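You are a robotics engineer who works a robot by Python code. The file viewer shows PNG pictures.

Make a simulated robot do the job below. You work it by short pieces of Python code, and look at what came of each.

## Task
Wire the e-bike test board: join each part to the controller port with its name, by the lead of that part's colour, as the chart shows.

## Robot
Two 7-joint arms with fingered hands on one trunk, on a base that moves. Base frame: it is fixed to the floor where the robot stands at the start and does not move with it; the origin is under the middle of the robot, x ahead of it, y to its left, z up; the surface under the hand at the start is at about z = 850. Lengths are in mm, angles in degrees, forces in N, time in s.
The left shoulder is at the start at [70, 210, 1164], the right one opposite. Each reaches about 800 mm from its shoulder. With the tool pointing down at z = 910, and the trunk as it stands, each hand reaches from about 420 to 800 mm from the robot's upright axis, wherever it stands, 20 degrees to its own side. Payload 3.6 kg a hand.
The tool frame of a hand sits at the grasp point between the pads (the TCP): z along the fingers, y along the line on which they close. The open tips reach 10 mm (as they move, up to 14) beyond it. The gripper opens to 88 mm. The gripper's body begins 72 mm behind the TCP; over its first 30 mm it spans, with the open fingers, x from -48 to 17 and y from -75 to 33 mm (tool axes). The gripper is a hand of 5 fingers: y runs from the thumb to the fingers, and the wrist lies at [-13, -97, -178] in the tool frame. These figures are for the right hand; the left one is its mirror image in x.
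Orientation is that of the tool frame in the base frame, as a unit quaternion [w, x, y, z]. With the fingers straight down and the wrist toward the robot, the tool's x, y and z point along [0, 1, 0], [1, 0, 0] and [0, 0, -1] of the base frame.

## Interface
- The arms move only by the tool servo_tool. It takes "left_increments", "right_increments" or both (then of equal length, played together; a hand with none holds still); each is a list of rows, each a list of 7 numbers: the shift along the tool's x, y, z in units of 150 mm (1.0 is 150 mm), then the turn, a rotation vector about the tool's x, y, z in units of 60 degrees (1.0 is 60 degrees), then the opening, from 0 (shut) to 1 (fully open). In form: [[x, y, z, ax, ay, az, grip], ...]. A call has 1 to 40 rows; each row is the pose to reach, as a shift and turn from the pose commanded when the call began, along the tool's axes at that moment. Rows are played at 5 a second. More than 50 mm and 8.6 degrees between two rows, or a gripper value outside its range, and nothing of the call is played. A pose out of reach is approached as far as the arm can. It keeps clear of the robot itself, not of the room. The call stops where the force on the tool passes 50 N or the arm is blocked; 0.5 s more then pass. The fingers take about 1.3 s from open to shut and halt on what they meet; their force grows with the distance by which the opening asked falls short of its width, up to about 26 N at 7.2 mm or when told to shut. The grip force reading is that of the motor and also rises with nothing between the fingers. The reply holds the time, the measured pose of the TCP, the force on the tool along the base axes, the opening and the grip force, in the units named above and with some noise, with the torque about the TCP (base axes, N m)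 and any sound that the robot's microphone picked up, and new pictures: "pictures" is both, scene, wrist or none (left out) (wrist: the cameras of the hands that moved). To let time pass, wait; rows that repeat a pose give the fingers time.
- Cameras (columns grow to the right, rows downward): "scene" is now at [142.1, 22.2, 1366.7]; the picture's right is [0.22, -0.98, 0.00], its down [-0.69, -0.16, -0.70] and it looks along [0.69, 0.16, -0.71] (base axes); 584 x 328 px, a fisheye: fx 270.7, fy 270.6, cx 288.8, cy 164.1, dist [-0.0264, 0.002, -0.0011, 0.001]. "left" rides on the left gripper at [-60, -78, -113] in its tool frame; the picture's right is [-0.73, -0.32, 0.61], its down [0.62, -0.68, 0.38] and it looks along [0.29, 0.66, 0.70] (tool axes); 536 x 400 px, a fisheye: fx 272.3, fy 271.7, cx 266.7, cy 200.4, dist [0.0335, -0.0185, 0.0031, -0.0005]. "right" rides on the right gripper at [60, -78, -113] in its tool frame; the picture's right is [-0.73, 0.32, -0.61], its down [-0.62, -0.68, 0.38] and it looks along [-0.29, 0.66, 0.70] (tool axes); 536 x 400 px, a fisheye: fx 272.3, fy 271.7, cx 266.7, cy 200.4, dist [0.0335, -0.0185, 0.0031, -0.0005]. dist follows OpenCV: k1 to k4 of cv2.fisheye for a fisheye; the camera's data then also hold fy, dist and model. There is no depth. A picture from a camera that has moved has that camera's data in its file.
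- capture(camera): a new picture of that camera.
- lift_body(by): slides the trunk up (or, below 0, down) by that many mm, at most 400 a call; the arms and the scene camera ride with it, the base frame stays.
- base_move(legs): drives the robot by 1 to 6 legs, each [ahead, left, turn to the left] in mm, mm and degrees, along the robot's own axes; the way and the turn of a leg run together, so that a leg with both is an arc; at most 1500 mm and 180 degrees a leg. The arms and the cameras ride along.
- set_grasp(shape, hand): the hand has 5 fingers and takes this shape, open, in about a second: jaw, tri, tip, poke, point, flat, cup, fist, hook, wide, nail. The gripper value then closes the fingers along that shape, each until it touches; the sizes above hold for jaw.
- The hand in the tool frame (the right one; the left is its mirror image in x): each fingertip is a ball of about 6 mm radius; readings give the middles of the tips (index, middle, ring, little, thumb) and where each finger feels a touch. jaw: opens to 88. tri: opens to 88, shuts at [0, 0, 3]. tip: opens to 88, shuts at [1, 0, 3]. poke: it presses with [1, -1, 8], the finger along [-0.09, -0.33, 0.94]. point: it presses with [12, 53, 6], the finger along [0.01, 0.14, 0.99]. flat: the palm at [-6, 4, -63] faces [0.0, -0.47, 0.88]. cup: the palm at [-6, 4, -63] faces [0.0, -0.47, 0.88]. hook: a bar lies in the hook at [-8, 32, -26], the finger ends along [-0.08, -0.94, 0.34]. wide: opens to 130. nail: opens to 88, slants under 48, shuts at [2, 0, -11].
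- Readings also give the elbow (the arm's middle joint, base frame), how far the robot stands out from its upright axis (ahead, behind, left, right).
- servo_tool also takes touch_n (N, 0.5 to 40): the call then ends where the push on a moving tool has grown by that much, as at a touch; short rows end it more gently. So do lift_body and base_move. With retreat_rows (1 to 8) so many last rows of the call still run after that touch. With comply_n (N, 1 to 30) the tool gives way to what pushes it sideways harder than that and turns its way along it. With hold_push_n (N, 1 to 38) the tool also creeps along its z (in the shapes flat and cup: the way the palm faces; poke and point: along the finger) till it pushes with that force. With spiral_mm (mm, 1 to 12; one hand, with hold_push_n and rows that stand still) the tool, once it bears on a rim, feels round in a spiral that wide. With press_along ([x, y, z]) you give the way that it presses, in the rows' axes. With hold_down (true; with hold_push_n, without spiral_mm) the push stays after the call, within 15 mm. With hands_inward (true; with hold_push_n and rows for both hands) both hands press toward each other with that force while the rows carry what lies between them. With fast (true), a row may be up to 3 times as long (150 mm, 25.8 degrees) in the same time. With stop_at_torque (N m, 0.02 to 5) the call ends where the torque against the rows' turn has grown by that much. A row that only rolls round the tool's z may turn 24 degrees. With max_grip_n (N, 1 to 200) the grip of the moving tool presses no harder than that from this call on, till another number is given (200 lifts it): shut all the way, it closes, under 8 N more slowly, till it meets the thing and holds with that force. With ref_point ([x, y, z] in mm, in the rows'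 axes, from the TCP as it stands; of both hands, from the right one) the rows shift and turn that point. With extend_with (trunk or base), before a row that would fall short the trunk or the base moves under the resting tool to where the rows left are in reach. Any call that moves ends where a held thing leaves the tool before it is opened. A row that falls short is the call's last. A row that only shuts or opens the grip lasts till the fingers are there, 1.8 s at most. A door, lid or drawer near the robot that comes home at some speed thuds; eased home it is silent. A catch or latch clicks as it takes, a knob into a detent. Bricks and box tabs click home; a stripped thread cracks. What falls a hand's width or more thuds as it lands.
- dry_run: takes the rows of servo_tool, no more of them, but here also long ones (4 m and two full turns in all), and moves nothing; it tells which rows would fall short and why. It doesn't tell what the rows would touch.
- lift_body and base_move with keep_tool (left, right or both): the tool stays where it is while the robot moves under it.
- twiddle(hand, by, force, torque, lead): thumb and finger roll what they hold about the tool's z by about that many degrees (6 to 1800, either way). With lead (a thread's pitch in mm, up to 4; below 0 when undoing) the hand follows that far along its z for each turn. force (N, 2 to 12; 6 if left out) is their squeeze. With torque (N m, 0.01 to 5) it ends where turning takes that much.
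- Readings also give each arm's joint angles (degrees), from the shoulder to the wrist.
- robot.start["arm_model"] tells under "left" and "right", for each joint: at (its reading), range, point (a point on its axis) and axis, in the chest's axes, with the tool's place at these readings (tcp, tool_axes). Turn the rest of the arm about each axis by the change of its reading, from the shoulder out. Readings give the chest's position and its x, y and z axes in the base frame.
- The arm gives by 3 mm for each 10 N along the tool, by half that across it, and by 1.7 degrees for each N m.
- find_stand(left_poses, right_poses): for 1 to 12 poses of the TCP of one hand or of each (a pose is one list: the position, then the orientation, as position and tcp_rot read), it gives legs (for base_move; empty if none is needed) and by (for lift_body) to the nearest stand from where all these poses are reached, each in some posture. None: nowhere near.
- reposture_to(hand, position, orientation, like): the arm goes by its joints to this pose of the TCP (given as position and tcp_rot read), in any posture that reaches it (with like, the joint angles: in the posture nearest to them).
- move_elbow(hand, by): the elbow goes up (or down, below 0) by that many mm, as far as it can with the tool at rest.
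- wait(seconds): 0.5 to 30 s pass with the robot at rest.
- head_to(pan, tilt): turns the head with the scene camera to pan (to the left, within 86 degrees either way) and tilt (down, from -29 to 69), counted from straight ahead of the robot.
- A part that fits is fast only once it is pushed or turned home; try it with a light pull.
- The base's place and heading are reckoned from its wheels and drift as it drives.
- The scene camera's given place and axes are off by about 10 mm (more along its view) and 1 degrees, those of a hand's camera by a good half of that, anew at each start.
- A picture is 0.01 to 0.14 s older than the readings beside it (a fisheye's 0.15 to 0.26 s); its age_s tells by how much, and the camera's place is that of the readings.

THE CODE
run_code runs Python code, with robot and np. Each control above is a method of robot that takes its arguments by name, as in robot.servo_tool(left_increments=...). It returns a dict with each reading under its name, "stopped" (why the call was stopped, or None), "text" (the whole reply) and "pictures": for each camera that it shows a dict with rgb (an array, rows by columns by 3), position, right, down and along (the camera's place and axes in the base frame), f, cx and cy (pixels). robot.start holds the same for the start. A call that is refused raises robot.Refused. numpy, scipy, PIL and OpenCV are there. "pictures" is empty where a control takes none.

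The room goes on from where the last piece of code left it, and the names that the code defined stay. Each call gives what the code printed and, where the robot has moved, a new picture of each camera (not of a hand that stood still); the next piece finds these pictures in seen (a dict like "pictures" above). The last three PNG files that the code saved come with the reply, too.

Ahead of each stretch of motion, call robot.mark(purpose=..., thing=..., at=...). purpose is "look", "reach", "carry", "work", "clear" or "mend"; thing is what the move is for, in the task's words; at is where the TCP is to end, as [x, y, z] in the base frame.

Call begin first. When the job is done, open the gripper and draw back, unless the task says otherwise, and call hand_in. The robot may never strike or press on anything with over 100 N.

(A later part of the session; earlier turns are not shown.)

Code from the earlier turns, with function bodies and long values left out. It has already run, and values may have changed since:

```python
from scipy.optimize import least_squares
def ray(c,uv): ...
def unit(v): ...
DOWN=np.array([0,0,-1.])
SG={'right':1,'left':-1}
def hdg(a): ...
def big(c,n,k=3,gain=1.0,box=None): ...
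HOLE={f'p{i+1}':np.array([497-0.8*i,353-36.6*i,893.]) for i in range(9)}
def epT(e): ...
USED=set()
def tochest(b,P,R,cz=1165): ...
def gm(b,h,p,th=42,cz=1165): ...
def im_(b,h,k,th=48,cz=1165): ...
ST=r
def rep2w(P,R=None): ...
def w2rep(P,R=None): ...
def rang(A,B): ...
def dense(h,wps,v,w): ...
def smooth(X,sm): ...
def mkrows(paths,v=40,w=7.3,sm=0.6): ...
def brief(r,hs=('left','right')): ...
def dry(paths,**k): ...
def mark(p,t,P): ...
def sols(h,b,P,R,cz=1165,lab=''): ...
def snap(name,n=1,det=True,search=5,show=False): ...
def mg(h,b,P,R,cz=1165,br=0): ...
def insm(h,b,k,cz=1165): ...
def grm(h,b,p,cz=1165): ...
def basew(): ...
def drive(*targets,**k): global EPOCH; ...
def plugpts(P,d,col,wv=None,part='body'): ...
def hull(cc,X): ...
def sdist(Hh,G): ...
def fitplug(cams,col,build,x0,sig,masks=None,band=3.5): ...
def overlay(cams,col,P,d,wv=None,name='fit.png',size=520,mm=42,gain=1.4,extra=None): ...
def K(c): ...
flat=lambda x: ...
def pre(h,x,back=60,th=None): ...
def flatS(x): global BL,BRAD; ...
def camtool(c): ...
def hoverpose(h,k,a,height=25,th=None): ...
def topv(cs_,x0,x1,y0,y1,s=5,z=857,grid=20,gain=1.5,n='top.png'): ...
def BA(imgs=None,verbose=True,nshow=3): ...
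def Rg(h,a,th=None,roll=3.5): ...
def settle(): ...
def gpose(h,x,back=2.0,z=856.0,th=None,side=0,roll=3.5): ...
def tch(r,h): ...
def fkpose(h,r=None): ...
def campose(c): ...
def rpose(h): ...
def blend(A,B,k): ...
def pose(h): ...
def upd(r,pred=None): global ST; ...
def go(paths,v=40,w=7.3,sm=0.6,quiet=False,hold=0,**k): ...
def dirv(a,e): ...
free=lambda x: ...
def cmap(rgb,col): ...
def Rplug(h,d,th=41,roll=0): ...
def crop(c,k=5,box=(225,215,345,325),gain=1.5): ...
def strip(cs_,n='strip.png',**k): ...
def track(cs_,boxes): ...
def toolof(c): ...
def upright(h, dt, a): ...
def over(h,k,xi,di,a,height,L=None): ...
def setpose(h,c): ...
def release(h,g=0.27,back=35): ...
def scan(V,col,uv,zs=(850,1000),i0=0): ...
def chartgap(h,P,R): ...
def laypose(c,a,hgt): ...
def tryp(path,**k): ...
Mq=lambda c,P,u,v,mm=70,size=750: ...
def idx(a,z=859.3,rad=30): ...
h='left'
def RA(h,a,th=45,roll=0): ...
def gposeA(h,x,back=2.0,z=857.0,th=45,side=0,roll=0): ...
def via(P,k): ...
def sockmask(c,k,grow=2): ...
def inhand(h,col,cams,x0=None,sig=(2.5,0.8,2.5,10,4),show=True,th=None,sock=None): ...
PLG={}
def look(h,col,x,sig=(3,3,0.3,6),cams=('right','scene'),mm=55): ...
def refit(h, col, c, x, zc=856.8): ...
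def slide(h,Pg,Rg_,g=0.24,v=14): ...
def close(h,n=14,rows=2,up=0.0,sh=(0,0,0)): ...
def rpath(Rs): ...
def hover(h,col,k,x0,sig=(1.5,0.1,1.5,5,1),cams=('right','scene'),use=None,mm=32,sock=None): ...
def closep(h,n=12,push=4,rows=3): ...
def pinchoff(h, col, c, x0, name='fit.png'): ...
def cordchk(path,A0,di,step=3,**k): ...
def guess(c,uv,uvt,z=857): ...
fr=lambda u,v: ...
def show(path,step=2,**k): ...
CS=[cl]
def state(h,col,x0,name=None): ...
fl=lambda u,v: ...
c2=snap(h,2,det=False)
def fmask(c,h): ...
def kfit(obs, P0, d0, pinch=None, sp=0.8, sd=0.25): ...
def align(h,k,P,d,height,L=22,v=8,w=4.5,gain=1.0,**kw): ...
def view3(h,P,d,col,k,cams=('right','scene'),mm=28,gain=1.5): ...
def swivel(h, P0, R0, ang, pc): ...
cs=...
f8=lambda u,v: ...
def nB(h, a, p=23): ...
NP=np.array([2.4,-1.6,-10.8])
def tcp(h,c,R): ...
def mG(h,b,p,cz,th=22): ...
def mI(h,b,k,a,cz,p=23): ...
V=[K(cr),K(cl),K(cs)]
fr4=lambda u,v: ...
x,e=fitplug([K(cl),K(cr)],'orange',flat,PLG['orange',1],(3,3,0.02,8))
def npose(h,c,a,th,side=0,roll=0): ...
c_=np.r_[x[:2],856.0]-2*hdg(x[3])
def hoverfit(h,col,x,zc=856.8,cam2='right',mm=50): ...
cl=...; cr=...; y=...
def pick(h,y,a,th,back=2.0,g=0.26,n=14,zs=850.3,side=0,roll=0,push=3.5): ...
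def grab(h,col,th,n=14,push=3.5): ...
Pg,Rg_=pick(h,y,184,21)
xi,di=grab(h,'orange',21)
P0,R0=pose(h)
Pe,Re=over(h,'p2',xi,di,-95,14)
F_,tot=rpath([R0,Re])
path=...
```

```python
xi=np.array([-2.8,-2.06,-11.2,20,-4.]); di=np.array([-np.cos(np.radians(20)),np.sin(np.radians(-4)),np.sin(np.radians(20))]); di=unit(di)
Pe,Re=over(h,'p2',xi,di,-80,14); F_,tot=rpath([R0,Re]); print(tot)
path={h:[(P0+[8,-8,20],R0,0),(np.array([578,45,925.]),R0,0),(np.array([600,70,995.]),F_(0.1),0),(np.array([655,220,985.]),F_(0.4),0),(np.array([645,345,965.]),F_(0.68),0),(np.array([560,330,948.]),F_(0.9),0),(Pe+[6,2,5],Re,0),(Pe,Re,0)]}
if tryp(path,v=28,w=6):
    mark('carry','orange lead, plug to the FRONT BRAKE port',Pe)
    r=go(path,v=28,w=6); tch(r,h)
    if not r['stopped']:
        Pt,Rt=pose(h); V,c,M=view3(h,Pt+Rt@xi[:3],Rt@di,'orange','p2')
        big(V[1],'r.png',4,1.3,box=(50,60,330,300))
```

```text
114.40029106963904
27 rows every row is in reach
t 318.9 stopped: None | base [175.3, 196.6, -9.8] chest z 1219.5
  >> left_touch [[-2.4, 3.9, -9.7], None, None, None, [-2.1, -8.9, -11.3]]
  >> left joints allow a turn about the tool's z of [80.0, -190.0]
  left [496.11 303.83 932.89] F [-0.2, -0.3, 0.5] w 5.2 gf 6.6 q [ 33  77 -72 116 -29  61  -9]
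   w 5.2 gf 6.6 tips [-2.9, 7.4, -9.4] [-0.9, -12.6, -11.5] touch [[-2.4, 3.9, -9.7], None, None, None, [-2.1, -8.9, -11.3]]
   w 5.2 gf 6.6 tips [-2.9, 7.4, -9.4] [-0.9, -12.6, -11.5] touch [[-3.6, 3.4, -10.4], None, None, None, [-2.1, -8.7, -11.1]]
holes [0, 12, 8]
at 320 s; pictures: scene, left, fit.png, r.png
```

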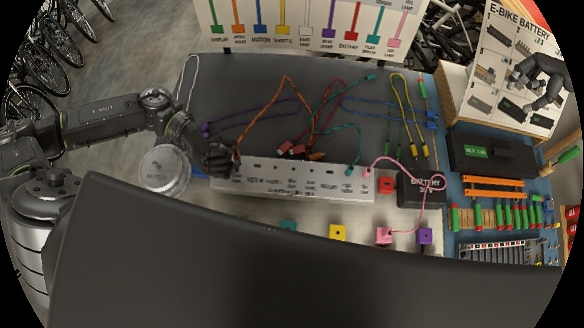

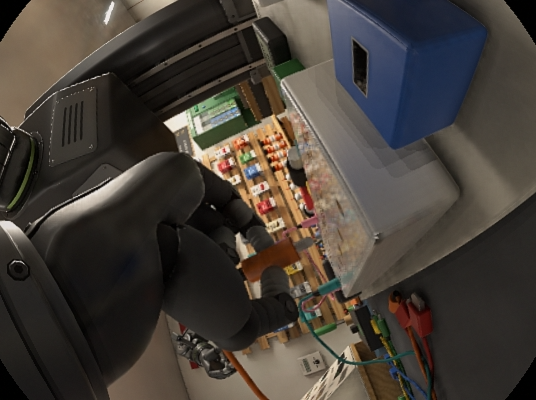

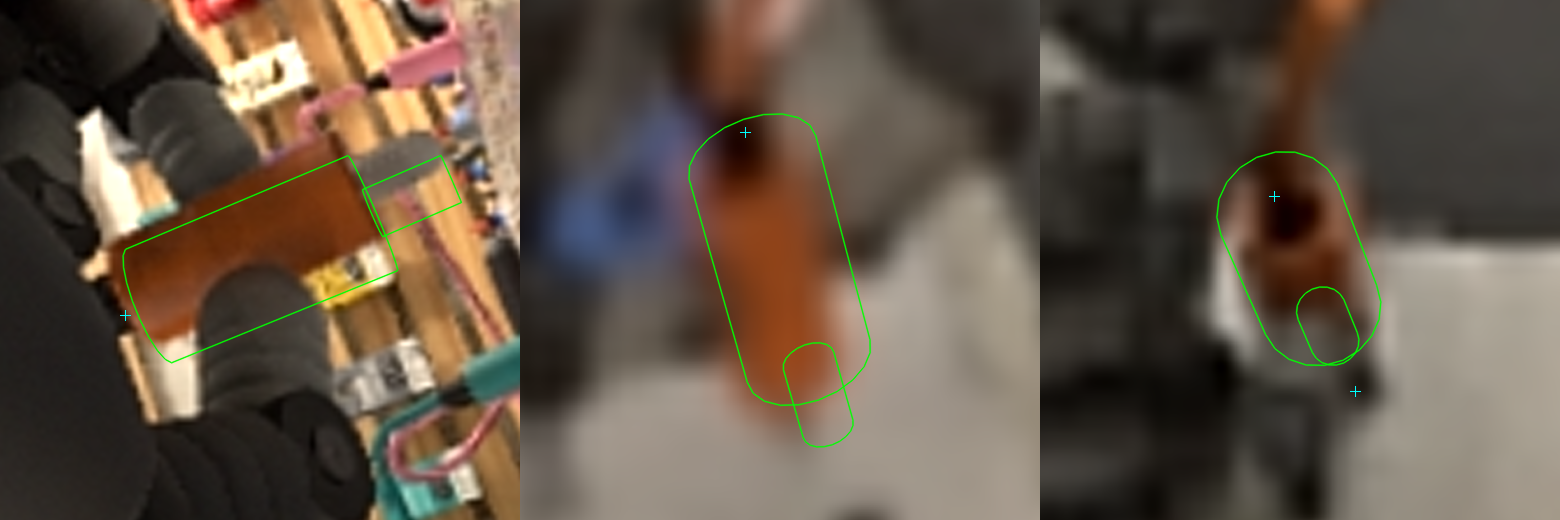

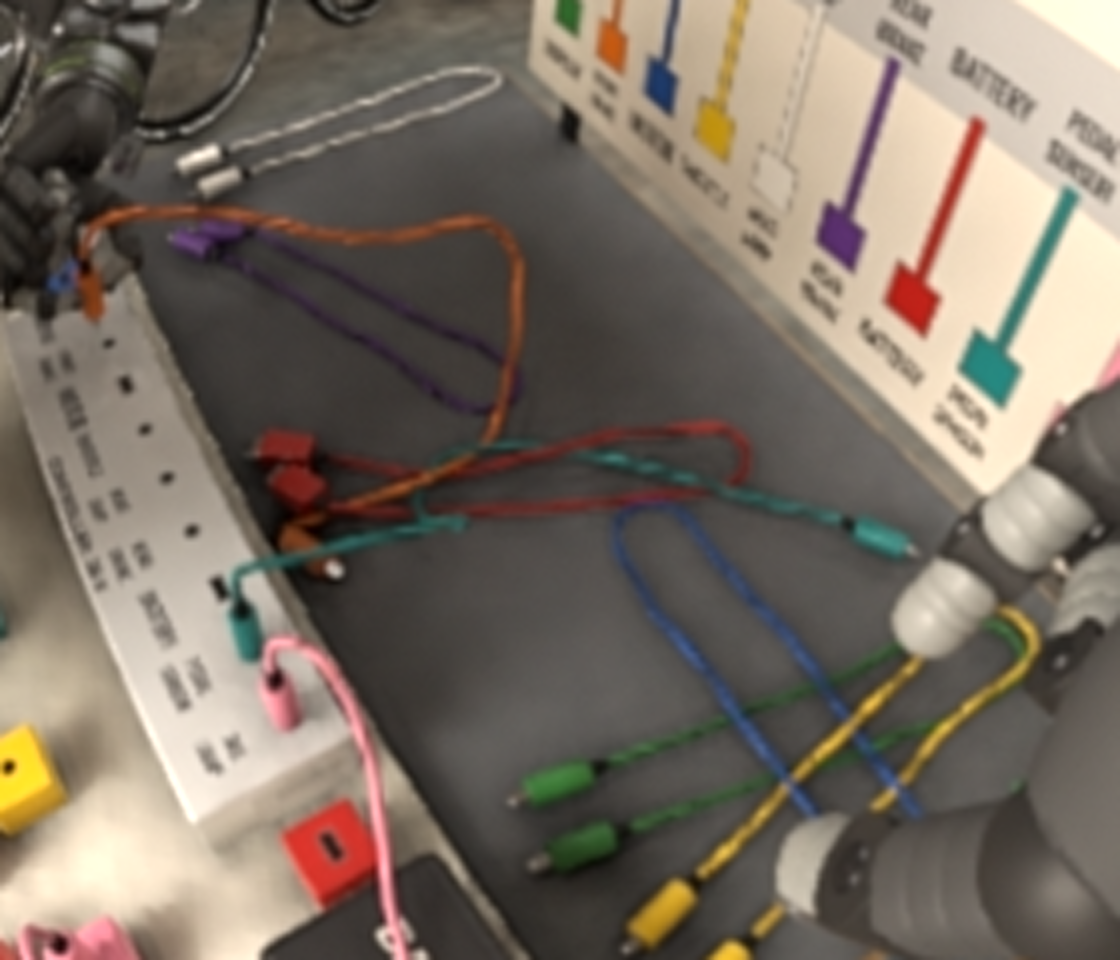

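```python
def kfit(obs,P0,d0,pinch=None,sp=0.8,sd=0.25,own=None,so=1.2,hole=None):
    def res(y):
        P=y[:3]; d=unit(d0+y[3]*e1+y[4]*e2); dl=y[5:8]; o=[y[3:5]/sd,dl/so]
        for c,s,uv,sg in obs:
            r=ray(c,uv)[0]; C=c['position']+(dl if c is own else 0)
            if s is None: n=unit(np.cross(r,d)); o.append([(P-C)@n/sg])
            else: v=P+s*d-C; o.append((v-(v@r)*r)/sg)
        if pinch is not None: v=pinch+dl-P; o.append((v-(v@d)*d)/sp)
        if hole is not None: v=hole-P; o.append((v-(v@d)*d)/0.3)
        return np.concatenate(o)
    d0=unit(d0); e1=unit(np.cross(d0,[0.3,0.5,0.1])); e2=np.cross(d0,e1)
    s=least_squares(res,np.r_[P0,0,0,0,0,0]); y=s.x; return y[:3],unit(d0+y[3]*e1+y[4]*e2),np.round(s.fun[5:],1),y[5:]
def kp(h,k,V,c,M,pts,hole=False,S=19.3):
    # pts: (tile, kind, u, v); kinds: 'p' pin centre, 'f' front face, 'a' on axis, 't' tail
    Pt,Rt=toolof(c); T=[t for t in ST[h+'_touch'] if t is not None]; pc=(np.mean([ST[h+'_fingertips'][0],ST[h+'_fingertips'][4]],0)+np.mean([T[0],T[-1]],0))/2
    obs=[(V[i],{'p':S,'f':13.3,'a':None,'t':-16.3}[kd],M(i,u,v),(0.3 if i==0 else 0.5)*(1.7 if kd=='a' else 1)) for i,kd,u,v in pts]
    P,d,f_,dl=kfit(obs,Pt+Rt@pc,DOWN,Pt+Rt@pc,own=V[0],hole=HOLE[k]-[0,0,2] if hole else None)
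    dt=Rt.T@d; print('centre',P-HOLE[k],'dir',d,'tip',P+22*d-HOLE[k],'res',np.abs(f_).max(),'cam shift',dl,'pitch %.0f yaw %.0f'%(np.degrees(np.arctan2(dt[2],dt[0]*SG[h])),np.degrees(np.arcsin(dt[1]))))
    return P,d
P,d=kp(h,'p2',V,c,M,[(0,'p',418,155),(0,'a',135,290),(1,'t',742,152),(1,'a',775,400),(2,'t',1292,213)])
P,d=align(h,'p2',P,d,3.0)
V,c,M=view3(h,P,d,'orange','p2')
```

```text
centre [-2.59 -1.17 35.51] dir [-0.05  0.04 -1.  ] tip [-3.8  -0.21 13.57] res 1.5 cam shift [ 0.3  -1.09 -0.26] pitch 17 yaw -1
   None F [0.0, -0.1, -0.6] gf 6.3
   w 5.2 gf 6.5 tips [-2.9, 7.4, -9.4] [-0.9, -12.6, -11.5] touch [[-3.2, 3.9, -10.4], None, None, None, [-2.3, -8.7, -10.8]]
holes [0, 13, 8]
at 323 s; pictures: scene, left, fit.png
```

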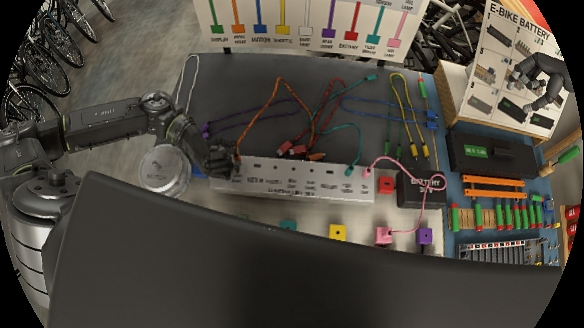

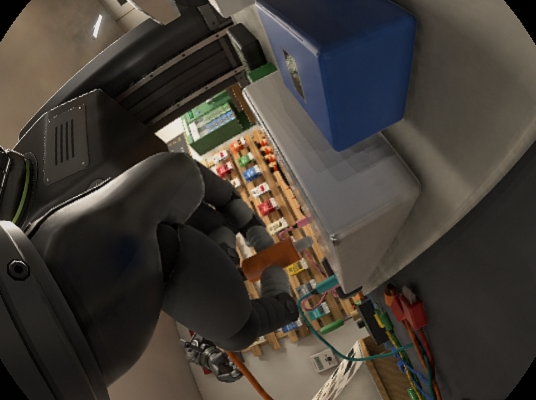

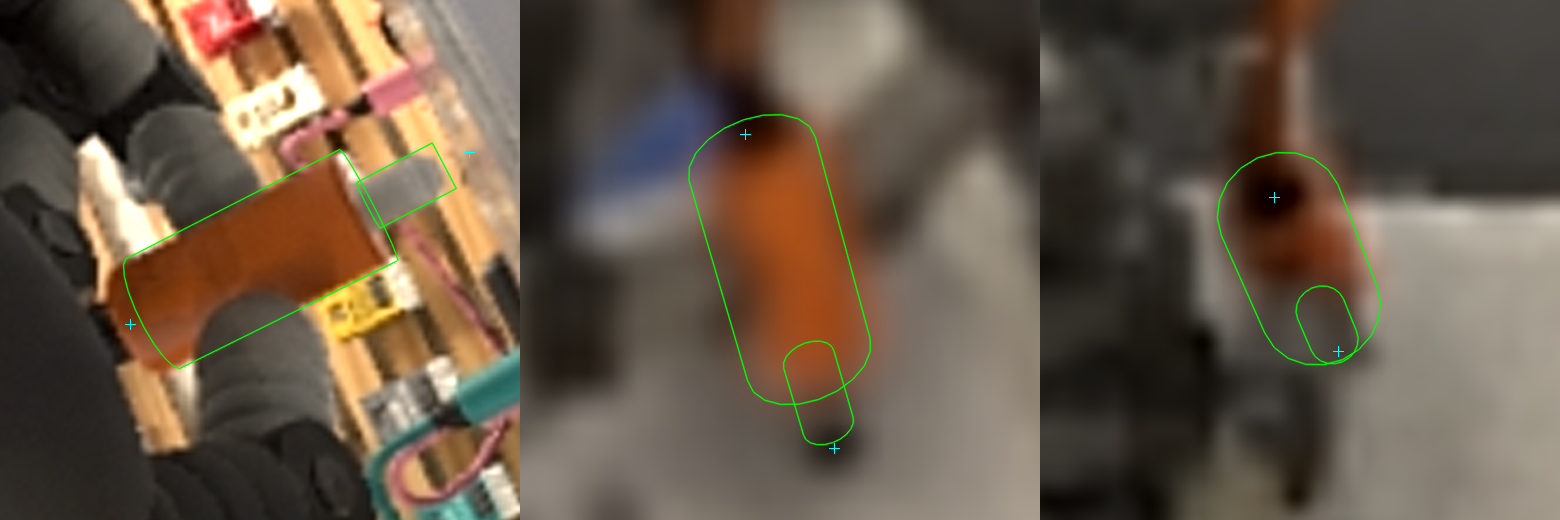

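```python
def press(h,gap,thing,sh=(0,0,0),steps=(4.5,4.5,3.5,2.5),fmax=19):
    P0,R0=pose(h); mark('work',thing,P0+[0,0,-gap-10]); lat=np.array(sh,float); snapd=False
    for i,s in enumerate(steps):
        P0,R0=pose(h); dz=s+(gap if i==0 else 0)
        r=go({h:[(P0+lat+[0,0,-dz],R0,0)]},v=2.2 if i==0 else 1.5,hold=1,quiet=True,touch_n=(9 if i==0 else max(4,fmax-F[2])))
        F=np.array(r[h+'_force']); snapd='snap' in r['text'] or 'click' in r['text']
        print('  step',i,'z %.1f'%rep2w(*rpose(h))[0][2],'F',F,'gf',r[h+'_grasp_force'],'w',r[h+'_gripper_width'],'SNAP' if snapd else '')
        if snapd or r['stopped']: break
        lat=np.r_[np.clip(F[:2]*0.35,-0.8,0.8),0]
    return snapd
ok=press(h,4.5,'orange plug into the FRONT BRAKE port')
V,c,M=view3(h,HOLE['p2']+[0,0,13],DOWN,'orange','p2'); print(ST['left_force'],ST['left_moment'])
```

```text
step 0 z 914.1 F [-2.  -0.5  4.9] gf 14.1 w 5.2 
  step 1 z 909.8 F [-3.1 -0.7 11.4] gf 13.8 w 5.2 
  step 2 z 909.4 F [ 0.3  0.3 10.1] gf 14.0 w 5.1 SNAP
   w 5.1 gf 14.0 tips [-3.6, 7.6, -8.8] [-0.1, -11.2, -12.3] touch [[-2.0, 4.8, -10.5], None, None, None, [0.3, -7.1, -11.9]]
holes [0, 13, 8]
[0.0, 0.9, 10.2] [0.1, 0.01, -0.05]
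at 328 s; pictures: scene, left, fit.png
```

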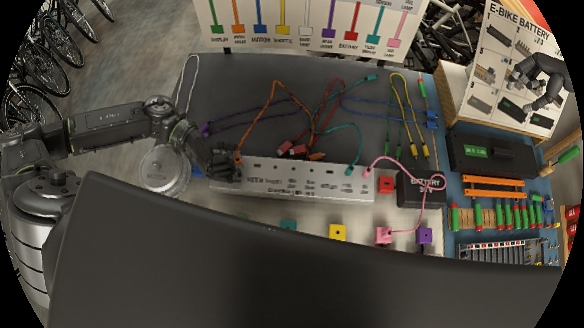

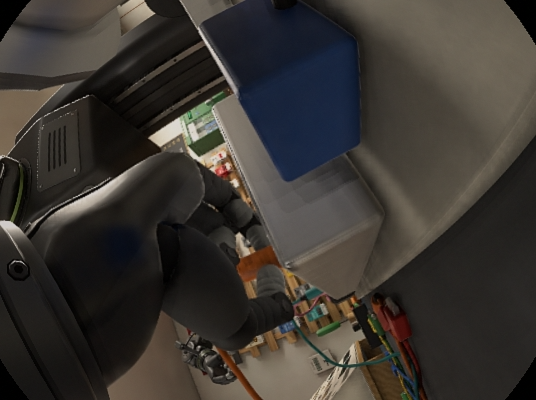

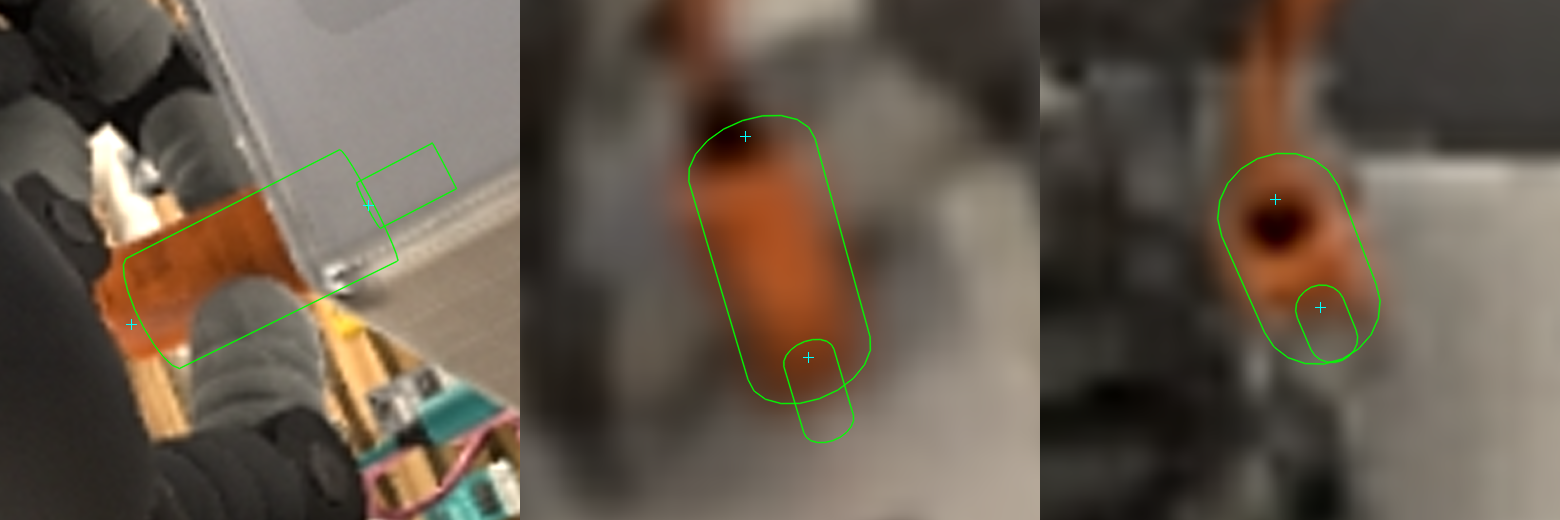

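```python
P0,R0=pose(h)
r=go({h:[(P0+[1.3,0.4,-3.0],R0,0)]},v=1.2,hold=1,touch_n=11)
V,c,M=view3(h,HOLE['p2']+[0,0,13],DOWN,'orange','p2'); print(ST['left_force'],ST['left_moment'])
```

```text
t 330.1 stopped: None | base [175.3, 196.6, -9.8] chest z 1220.4
  >> left_touch [[-3.2, 5.1, -10.6], None, None, None, [-0.2, -7.9, -12.1]]
  >> left joints allow a turn about the tool's z of [100.0, -220.0]
  left [497.39 304.1  905.35] F [-1.0, 0.2, 15.4] w 5.7 gf 14.0 q [ 30  74 -72 111 -30  62 -17]
   w 5.7 gf 14.5 tips [-3.1, 7.8, -9.7] [0.3, -12.1, -12.1] touch [[-2.6, 5.5, -10.3], None, None, None, [0.3, -8.4, -11.1]]
holes [0, 12, 8]
[-1.0, -0.2, 16.5] [0.18, 0.08, 0.01]
at 331 s; pictures: scene, fit.png
```

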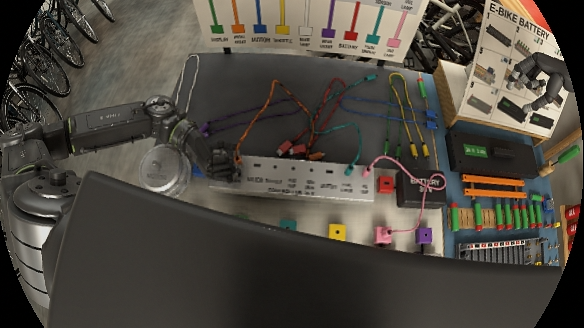

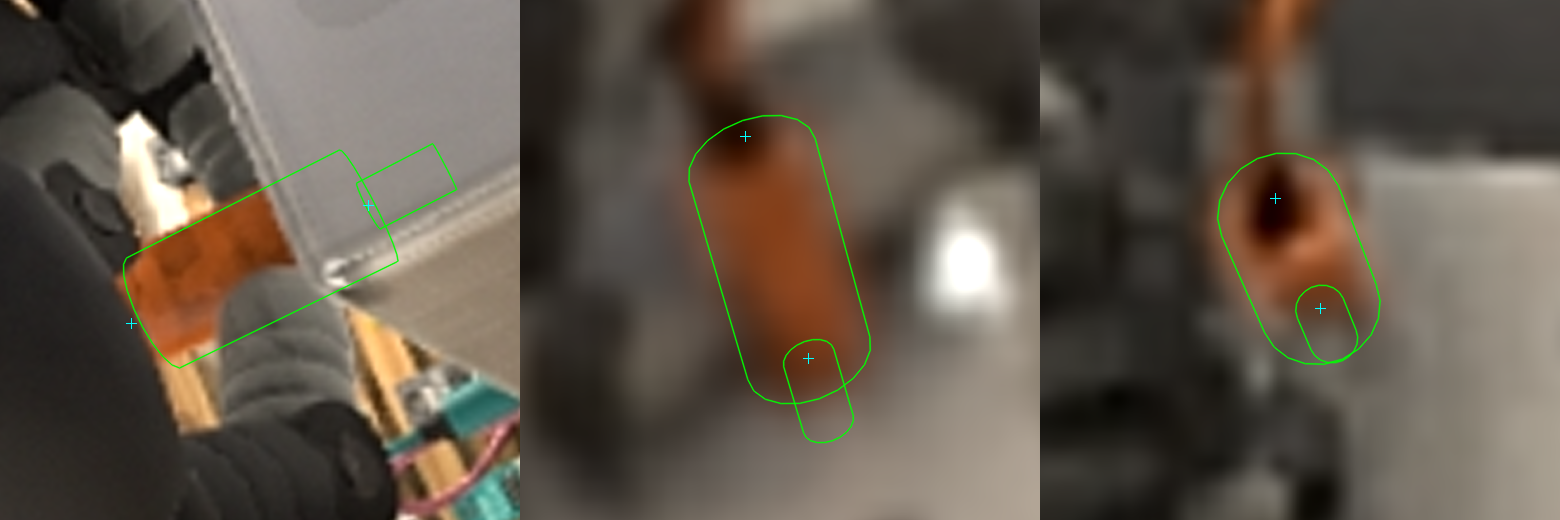

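```python
USED.add('p2') if isinstance(USED,set) else USED.append('p2')
def tp(c,uv,x=-3):
    Pt,Rt=toolof(c); k=K(c); o=Rt.T@(k['position']-Pt); d=Rt.T@ray(k,uv)[0]; return o+d*(x-o[0])/d[0]
f5=lambda u,v:[220+u/5-0.4,205+v/5-0.4]
print('nail index DIP',tp(c2,f5(170,75)),'tip',tp(c2,f5(205,185)),'thumb IP',tp(c2,[283,303]),'thumb tip',tp(c2,f5(275,350)))
f4=lambda u,v:[235+u/4-0.4,215+v/4-0.4]
print('tip index DIP',tp(CS[1],f4(105,85),-1),'tip',tp(CS[1],f4(170,150),-1),'thumb IP',tp(CS[1],f4(205,265),-1))
r=release(h,g=0.28)
P0,R0=pose(h)
R1=blend((P0,R0),(P0,Rg(h,160,25,0)),0.25)[1]
path={h:[(P0-R0[:,2]*28+[0,0,-2],R0,0.28),(P0+[-4,55,45],R0,0.28),(np.array([500,340,1000.]),R1,0.27)]}
if tryp(path,v=25):
    r=go(path,v=25); settle()
    cl=snap(h,3); cr=snap('right',6); cs=snap('scene',6); BA(verbose=False)
    big(cr,'r.png',4,1.3,box=(50,60,330,300)); big(cs,'s.png',5,1.4,box=(190,55,410,200))
```

```text
nail index DIP [ -3.    24.04 -12.2 ] tip [ -3.     7.7  -14.23] thumb IP [ -3.   -28.   -16.72] thumb tip [ -3.   -12.33 -13.78]
tip index DIP [-1.   15.48 -7.74] tip [-1.    7.48  2.85] thumb IP [ -1.   -12.38  -1.43]
   w 25.4 gf 0.1 tips [-2.7, 19.2, -10.0] [-2.4, -18.8, -10.9] touch None
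   F [-0.6, 0.0, -0.1] None
10 rows every row is in reach
t 334.8 stopped: None | base [175.3, 196.6, -9.8] chest z 1220.3
  >> left joints allow a turn about the tool's z of [70.0, -110.0]
  left [500.3  340.35 999.91] F [-0.4, -0.5, -0.3] w 23.9 gf 0.0 q [ 37  92 -63 128 -31  59  24]
at 335 s; pictures: scene, left, r.png, s.png
```

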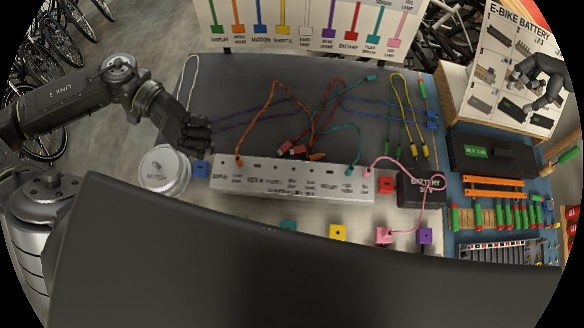

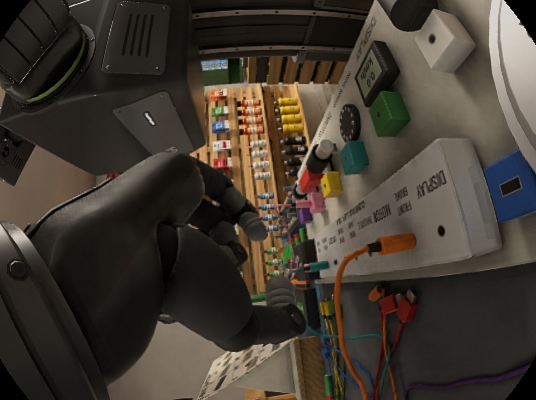

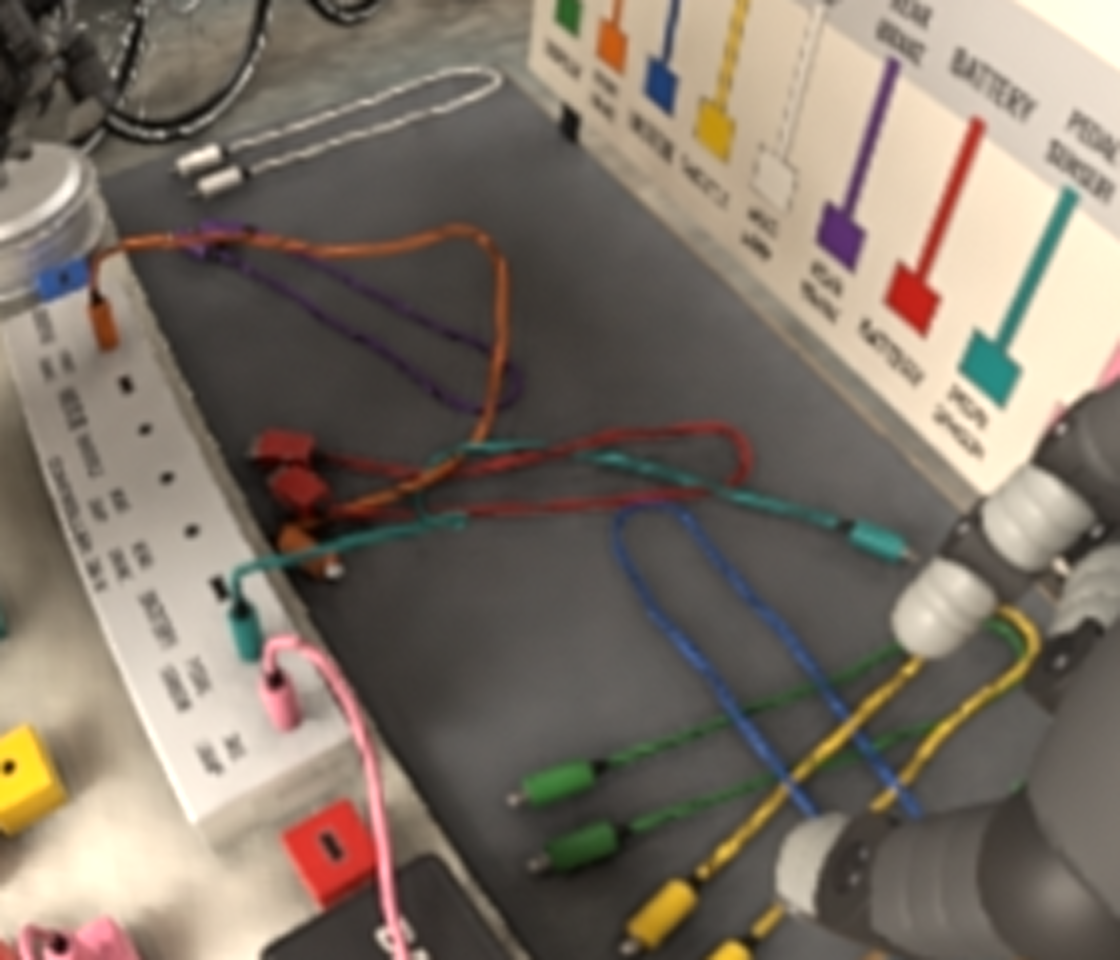

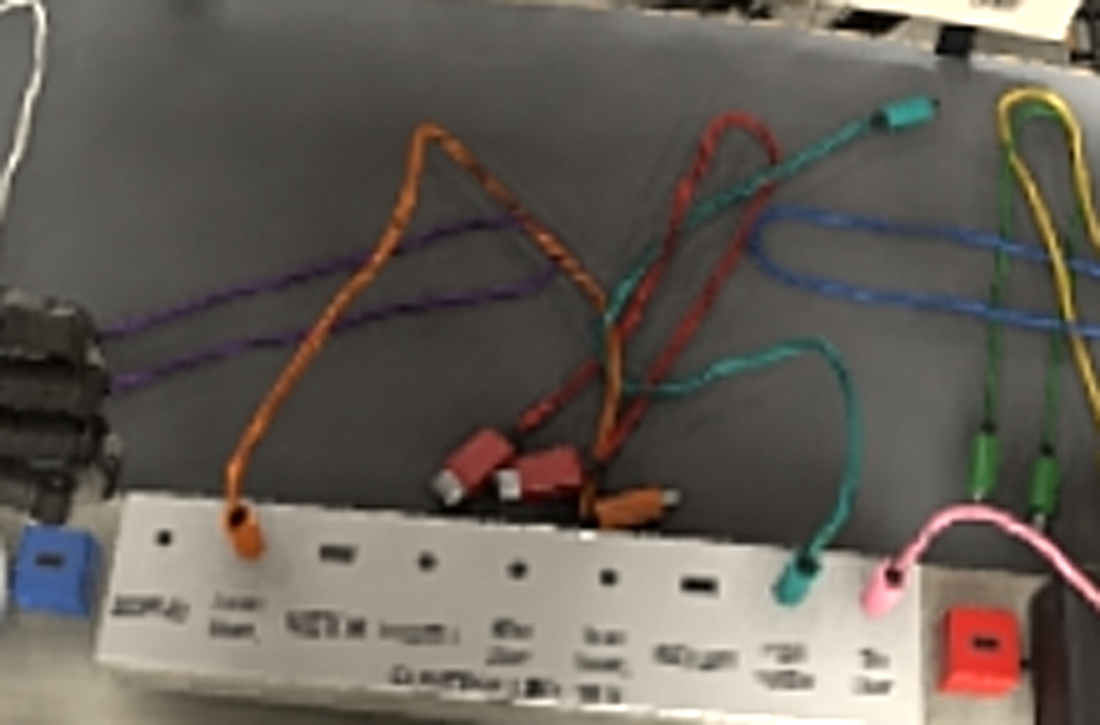

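```python
import inspect
cS=snap('scene',6); cR=snap('right',6); cL=snap('left',4); BA(verbose=False)
topv([cS],480,820,-200,560,s=2,grid=50,n='top.png')
big(cS,'s.png',k=2.5,gain=1.2); big(cR,'r.png',k=2.5,gain=1.2)
```

```text
at 335 s; pictures: top.png, s.png, r.png
```

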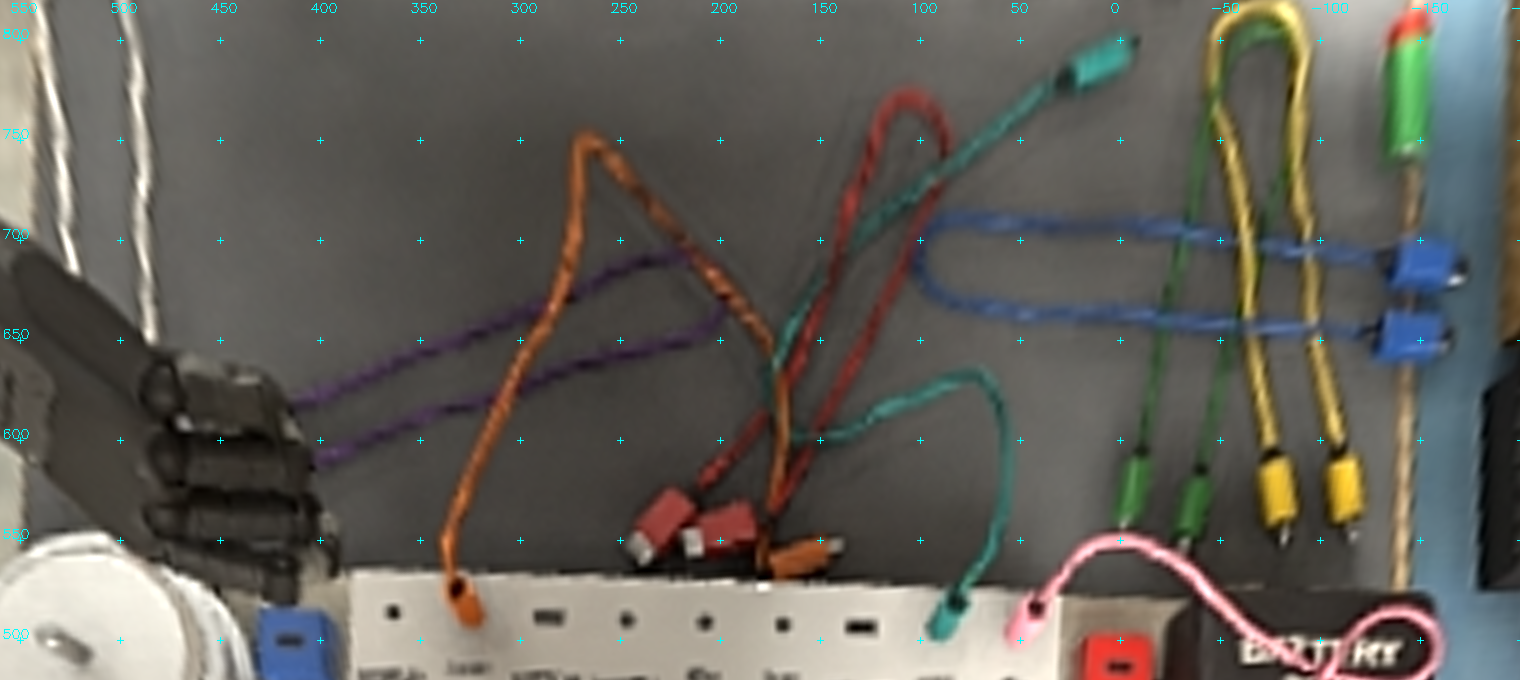

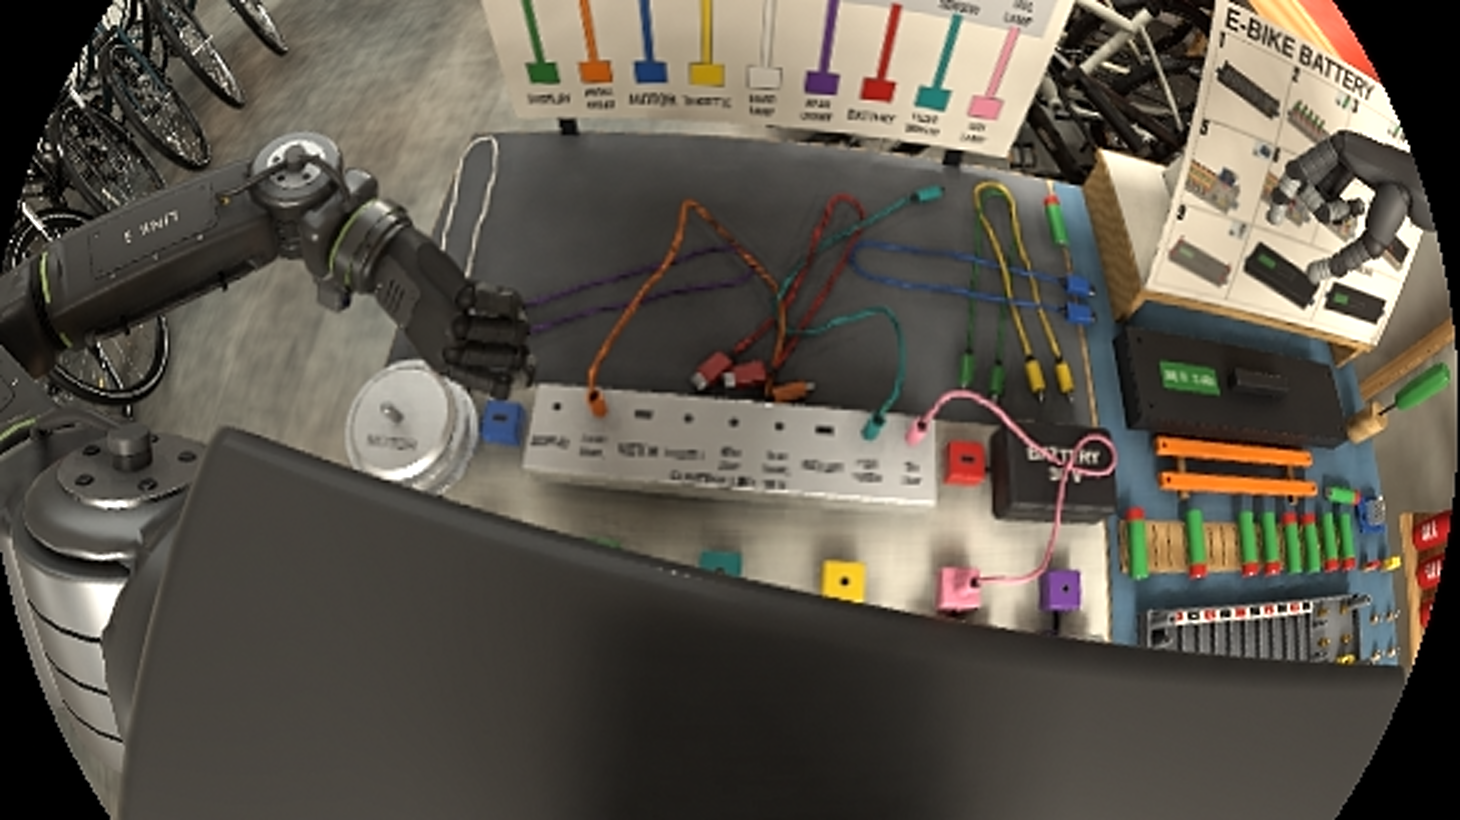

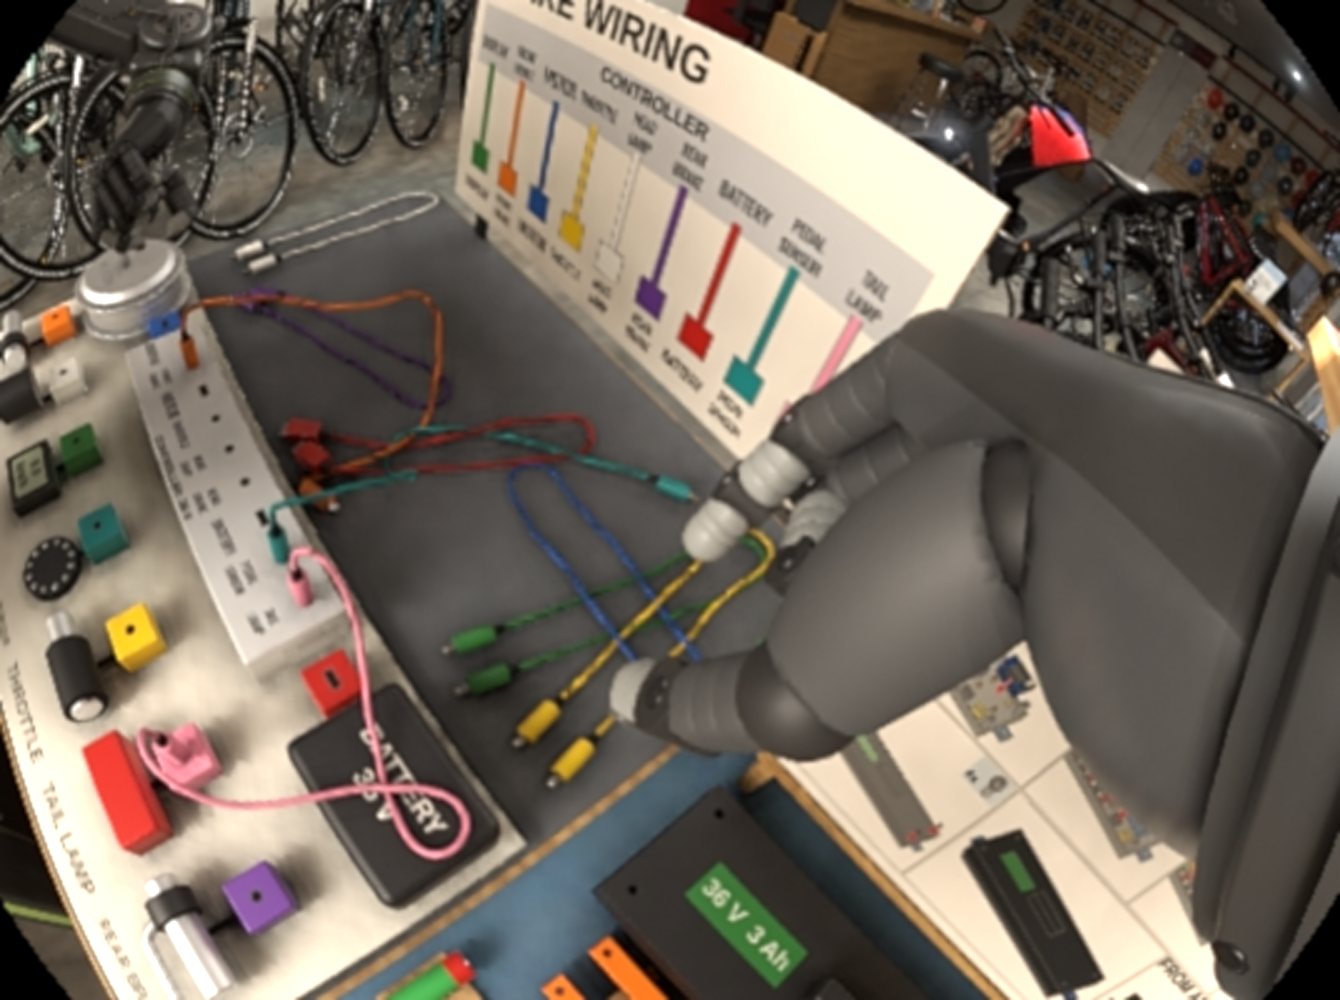

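```python
topv([cS,cR],510,680,110,280,s=4.5,grid=20,n='top.png',gain=1.7)
big(cL,'l.png',k=2.5,gain=1.3)
print(ST['left_fingertips'],ST['left_joint angles'],ST['right_joint angles'], basew(), ST['chest position'])
```

```text
[[-2.3, 18.1, -10.9], [6.5, -2.7, -39.4], [21.0, -5.5, -46.1], [30.0, -7.1, -52.3], [-2.4, -18.8, -10.9]] [37.0, 91.7, -62.6, 128.0, -30.6, 59.2, 24.2] [43.3, 79.3, -18.3, 115.4, -64.4, 79.3, -172.7] [177.94 197.9   -9.62] [177.7, 196.8, 1220.3]
at 335 s; pictures: top.png, l.png
```

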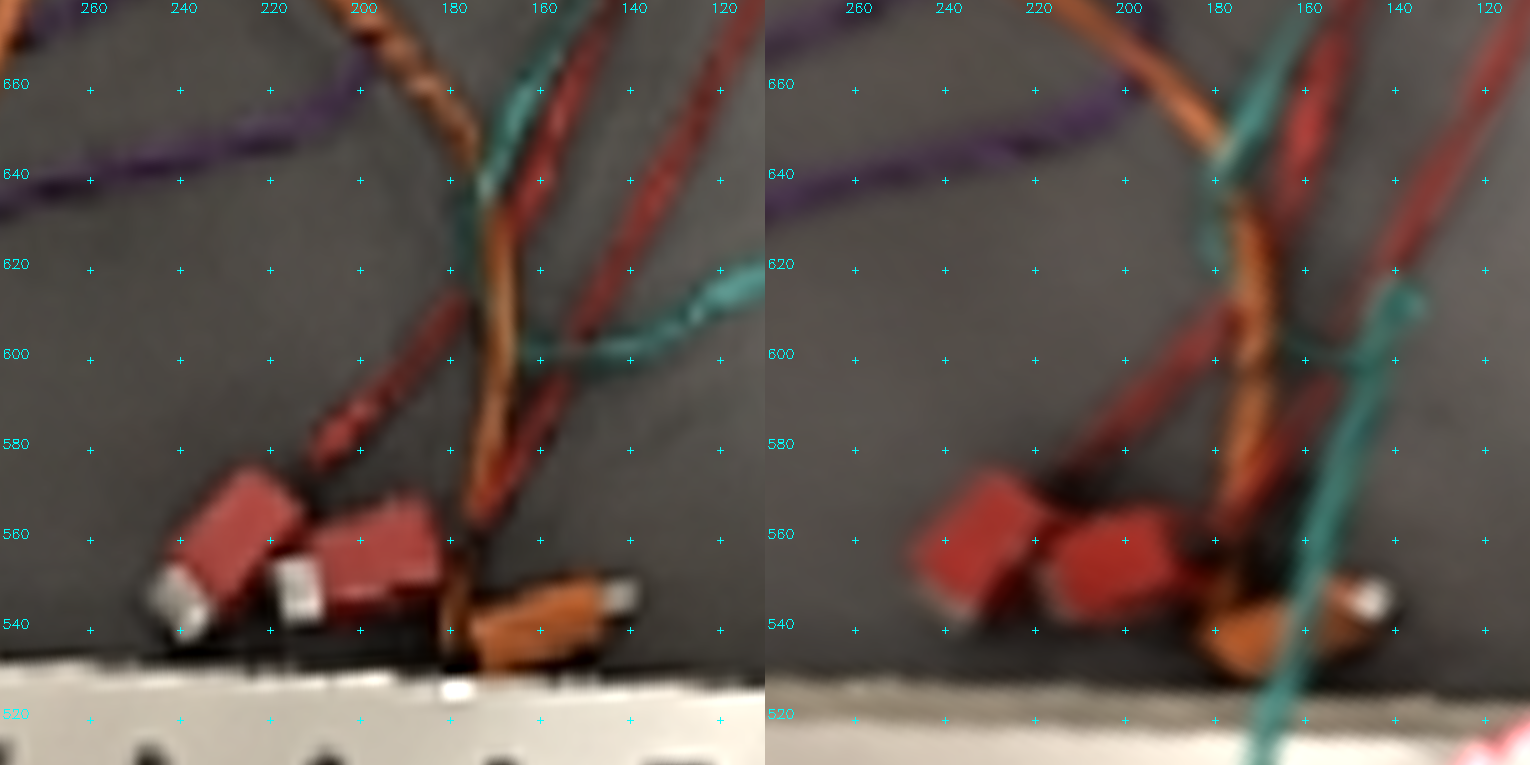

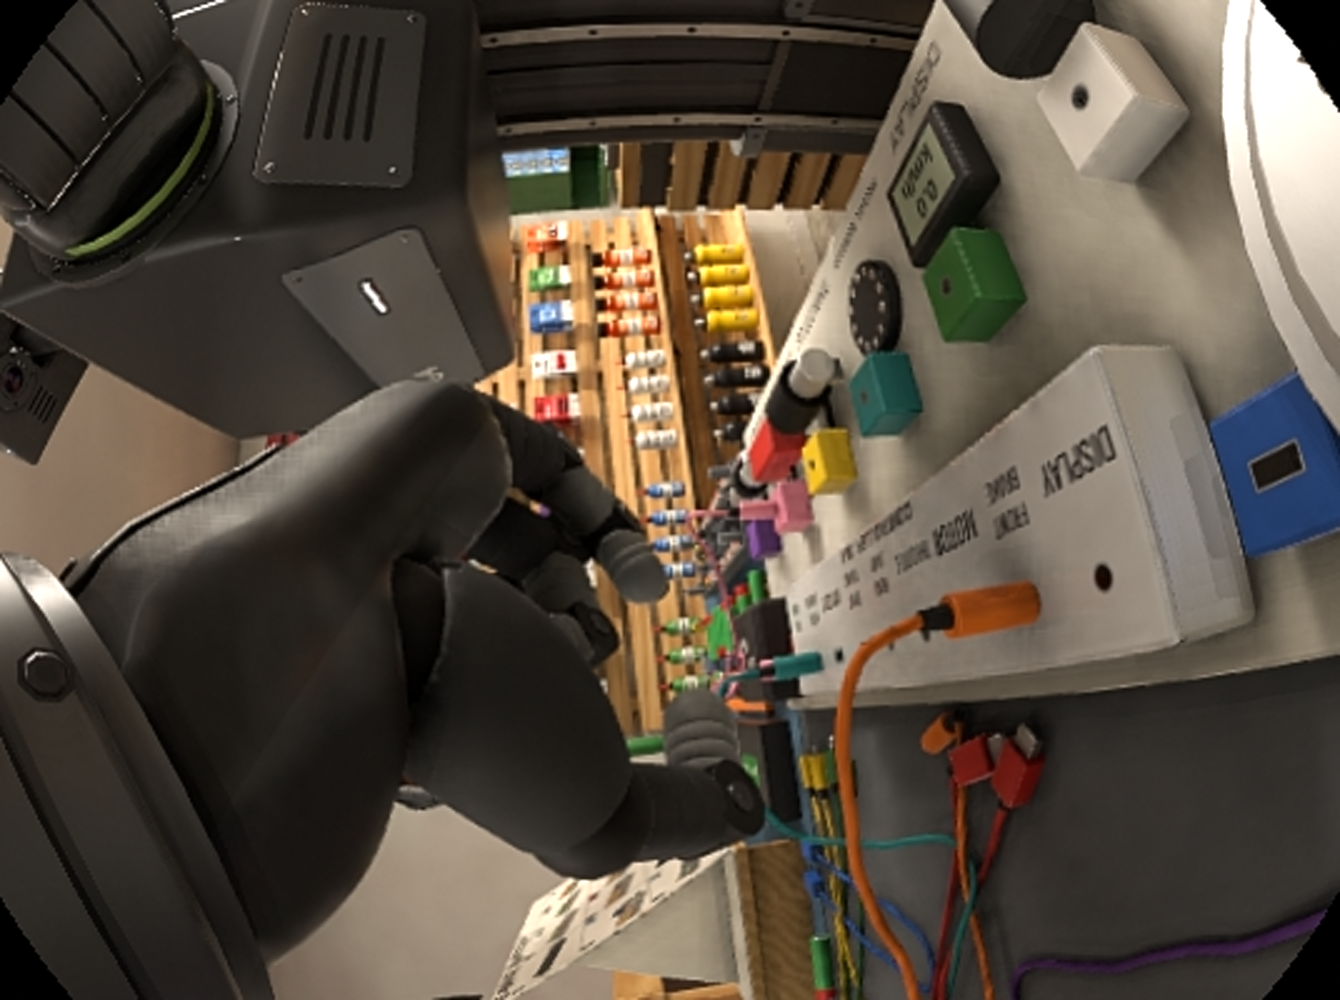

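```python
Pt,Rt=toolof(cR); print(Pt,Rt, ST['right_fingertips'], ST['right_gripper_width'])
def toolview(cams,Pt,Rt,c0=(0,0,-30),mm=80,size=750,gain=1.8,pts=(),n='tv.png'):
    P=Pt+Rt@np.array(c0,float); overlay(cams,None,P,DOWN,name=n,size=size,mm=mm,gain=gain,extra=[Pt+Rt@np.array(p,float) for p in pts])
    return lambda i,u,v:Mq(cams[i],P,u-size*i,v,mm,size)
V=[K(cR),K(cS)]
M=toolview(V,Pt,Rt,pts=ST['right_fingertips'],mm=70)
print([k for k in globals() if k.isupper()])
```

```text
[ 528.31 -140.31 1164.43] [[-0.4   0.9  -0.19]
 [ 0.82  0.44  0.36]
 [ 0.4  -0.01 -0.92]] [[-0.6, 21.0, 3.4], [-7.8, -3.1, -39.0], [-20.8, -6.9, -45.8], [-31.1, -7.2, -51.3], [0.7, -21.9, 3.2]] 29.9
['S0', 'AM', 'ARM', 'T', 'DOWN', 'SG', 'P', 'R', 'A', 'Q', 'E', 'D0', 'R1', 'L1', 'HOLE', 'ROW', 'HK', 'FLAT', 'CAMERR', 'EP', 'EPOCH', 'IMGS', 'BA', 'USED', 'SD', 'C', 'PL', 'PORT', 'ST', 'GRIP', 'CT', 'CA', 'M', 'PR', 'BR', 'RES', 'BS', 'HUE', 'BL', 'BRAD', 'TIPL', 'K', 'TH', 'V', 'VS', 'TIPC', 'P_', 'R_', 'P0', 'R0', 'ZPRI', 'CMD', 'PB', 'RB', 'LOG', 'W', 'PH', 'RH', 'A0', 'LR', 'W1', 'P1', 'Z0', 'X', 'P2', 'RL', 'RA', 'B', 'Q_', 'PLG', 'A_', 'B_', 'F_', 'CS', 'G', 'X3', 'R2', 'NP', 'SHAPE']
at 335 s; pictures: tv.png
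```

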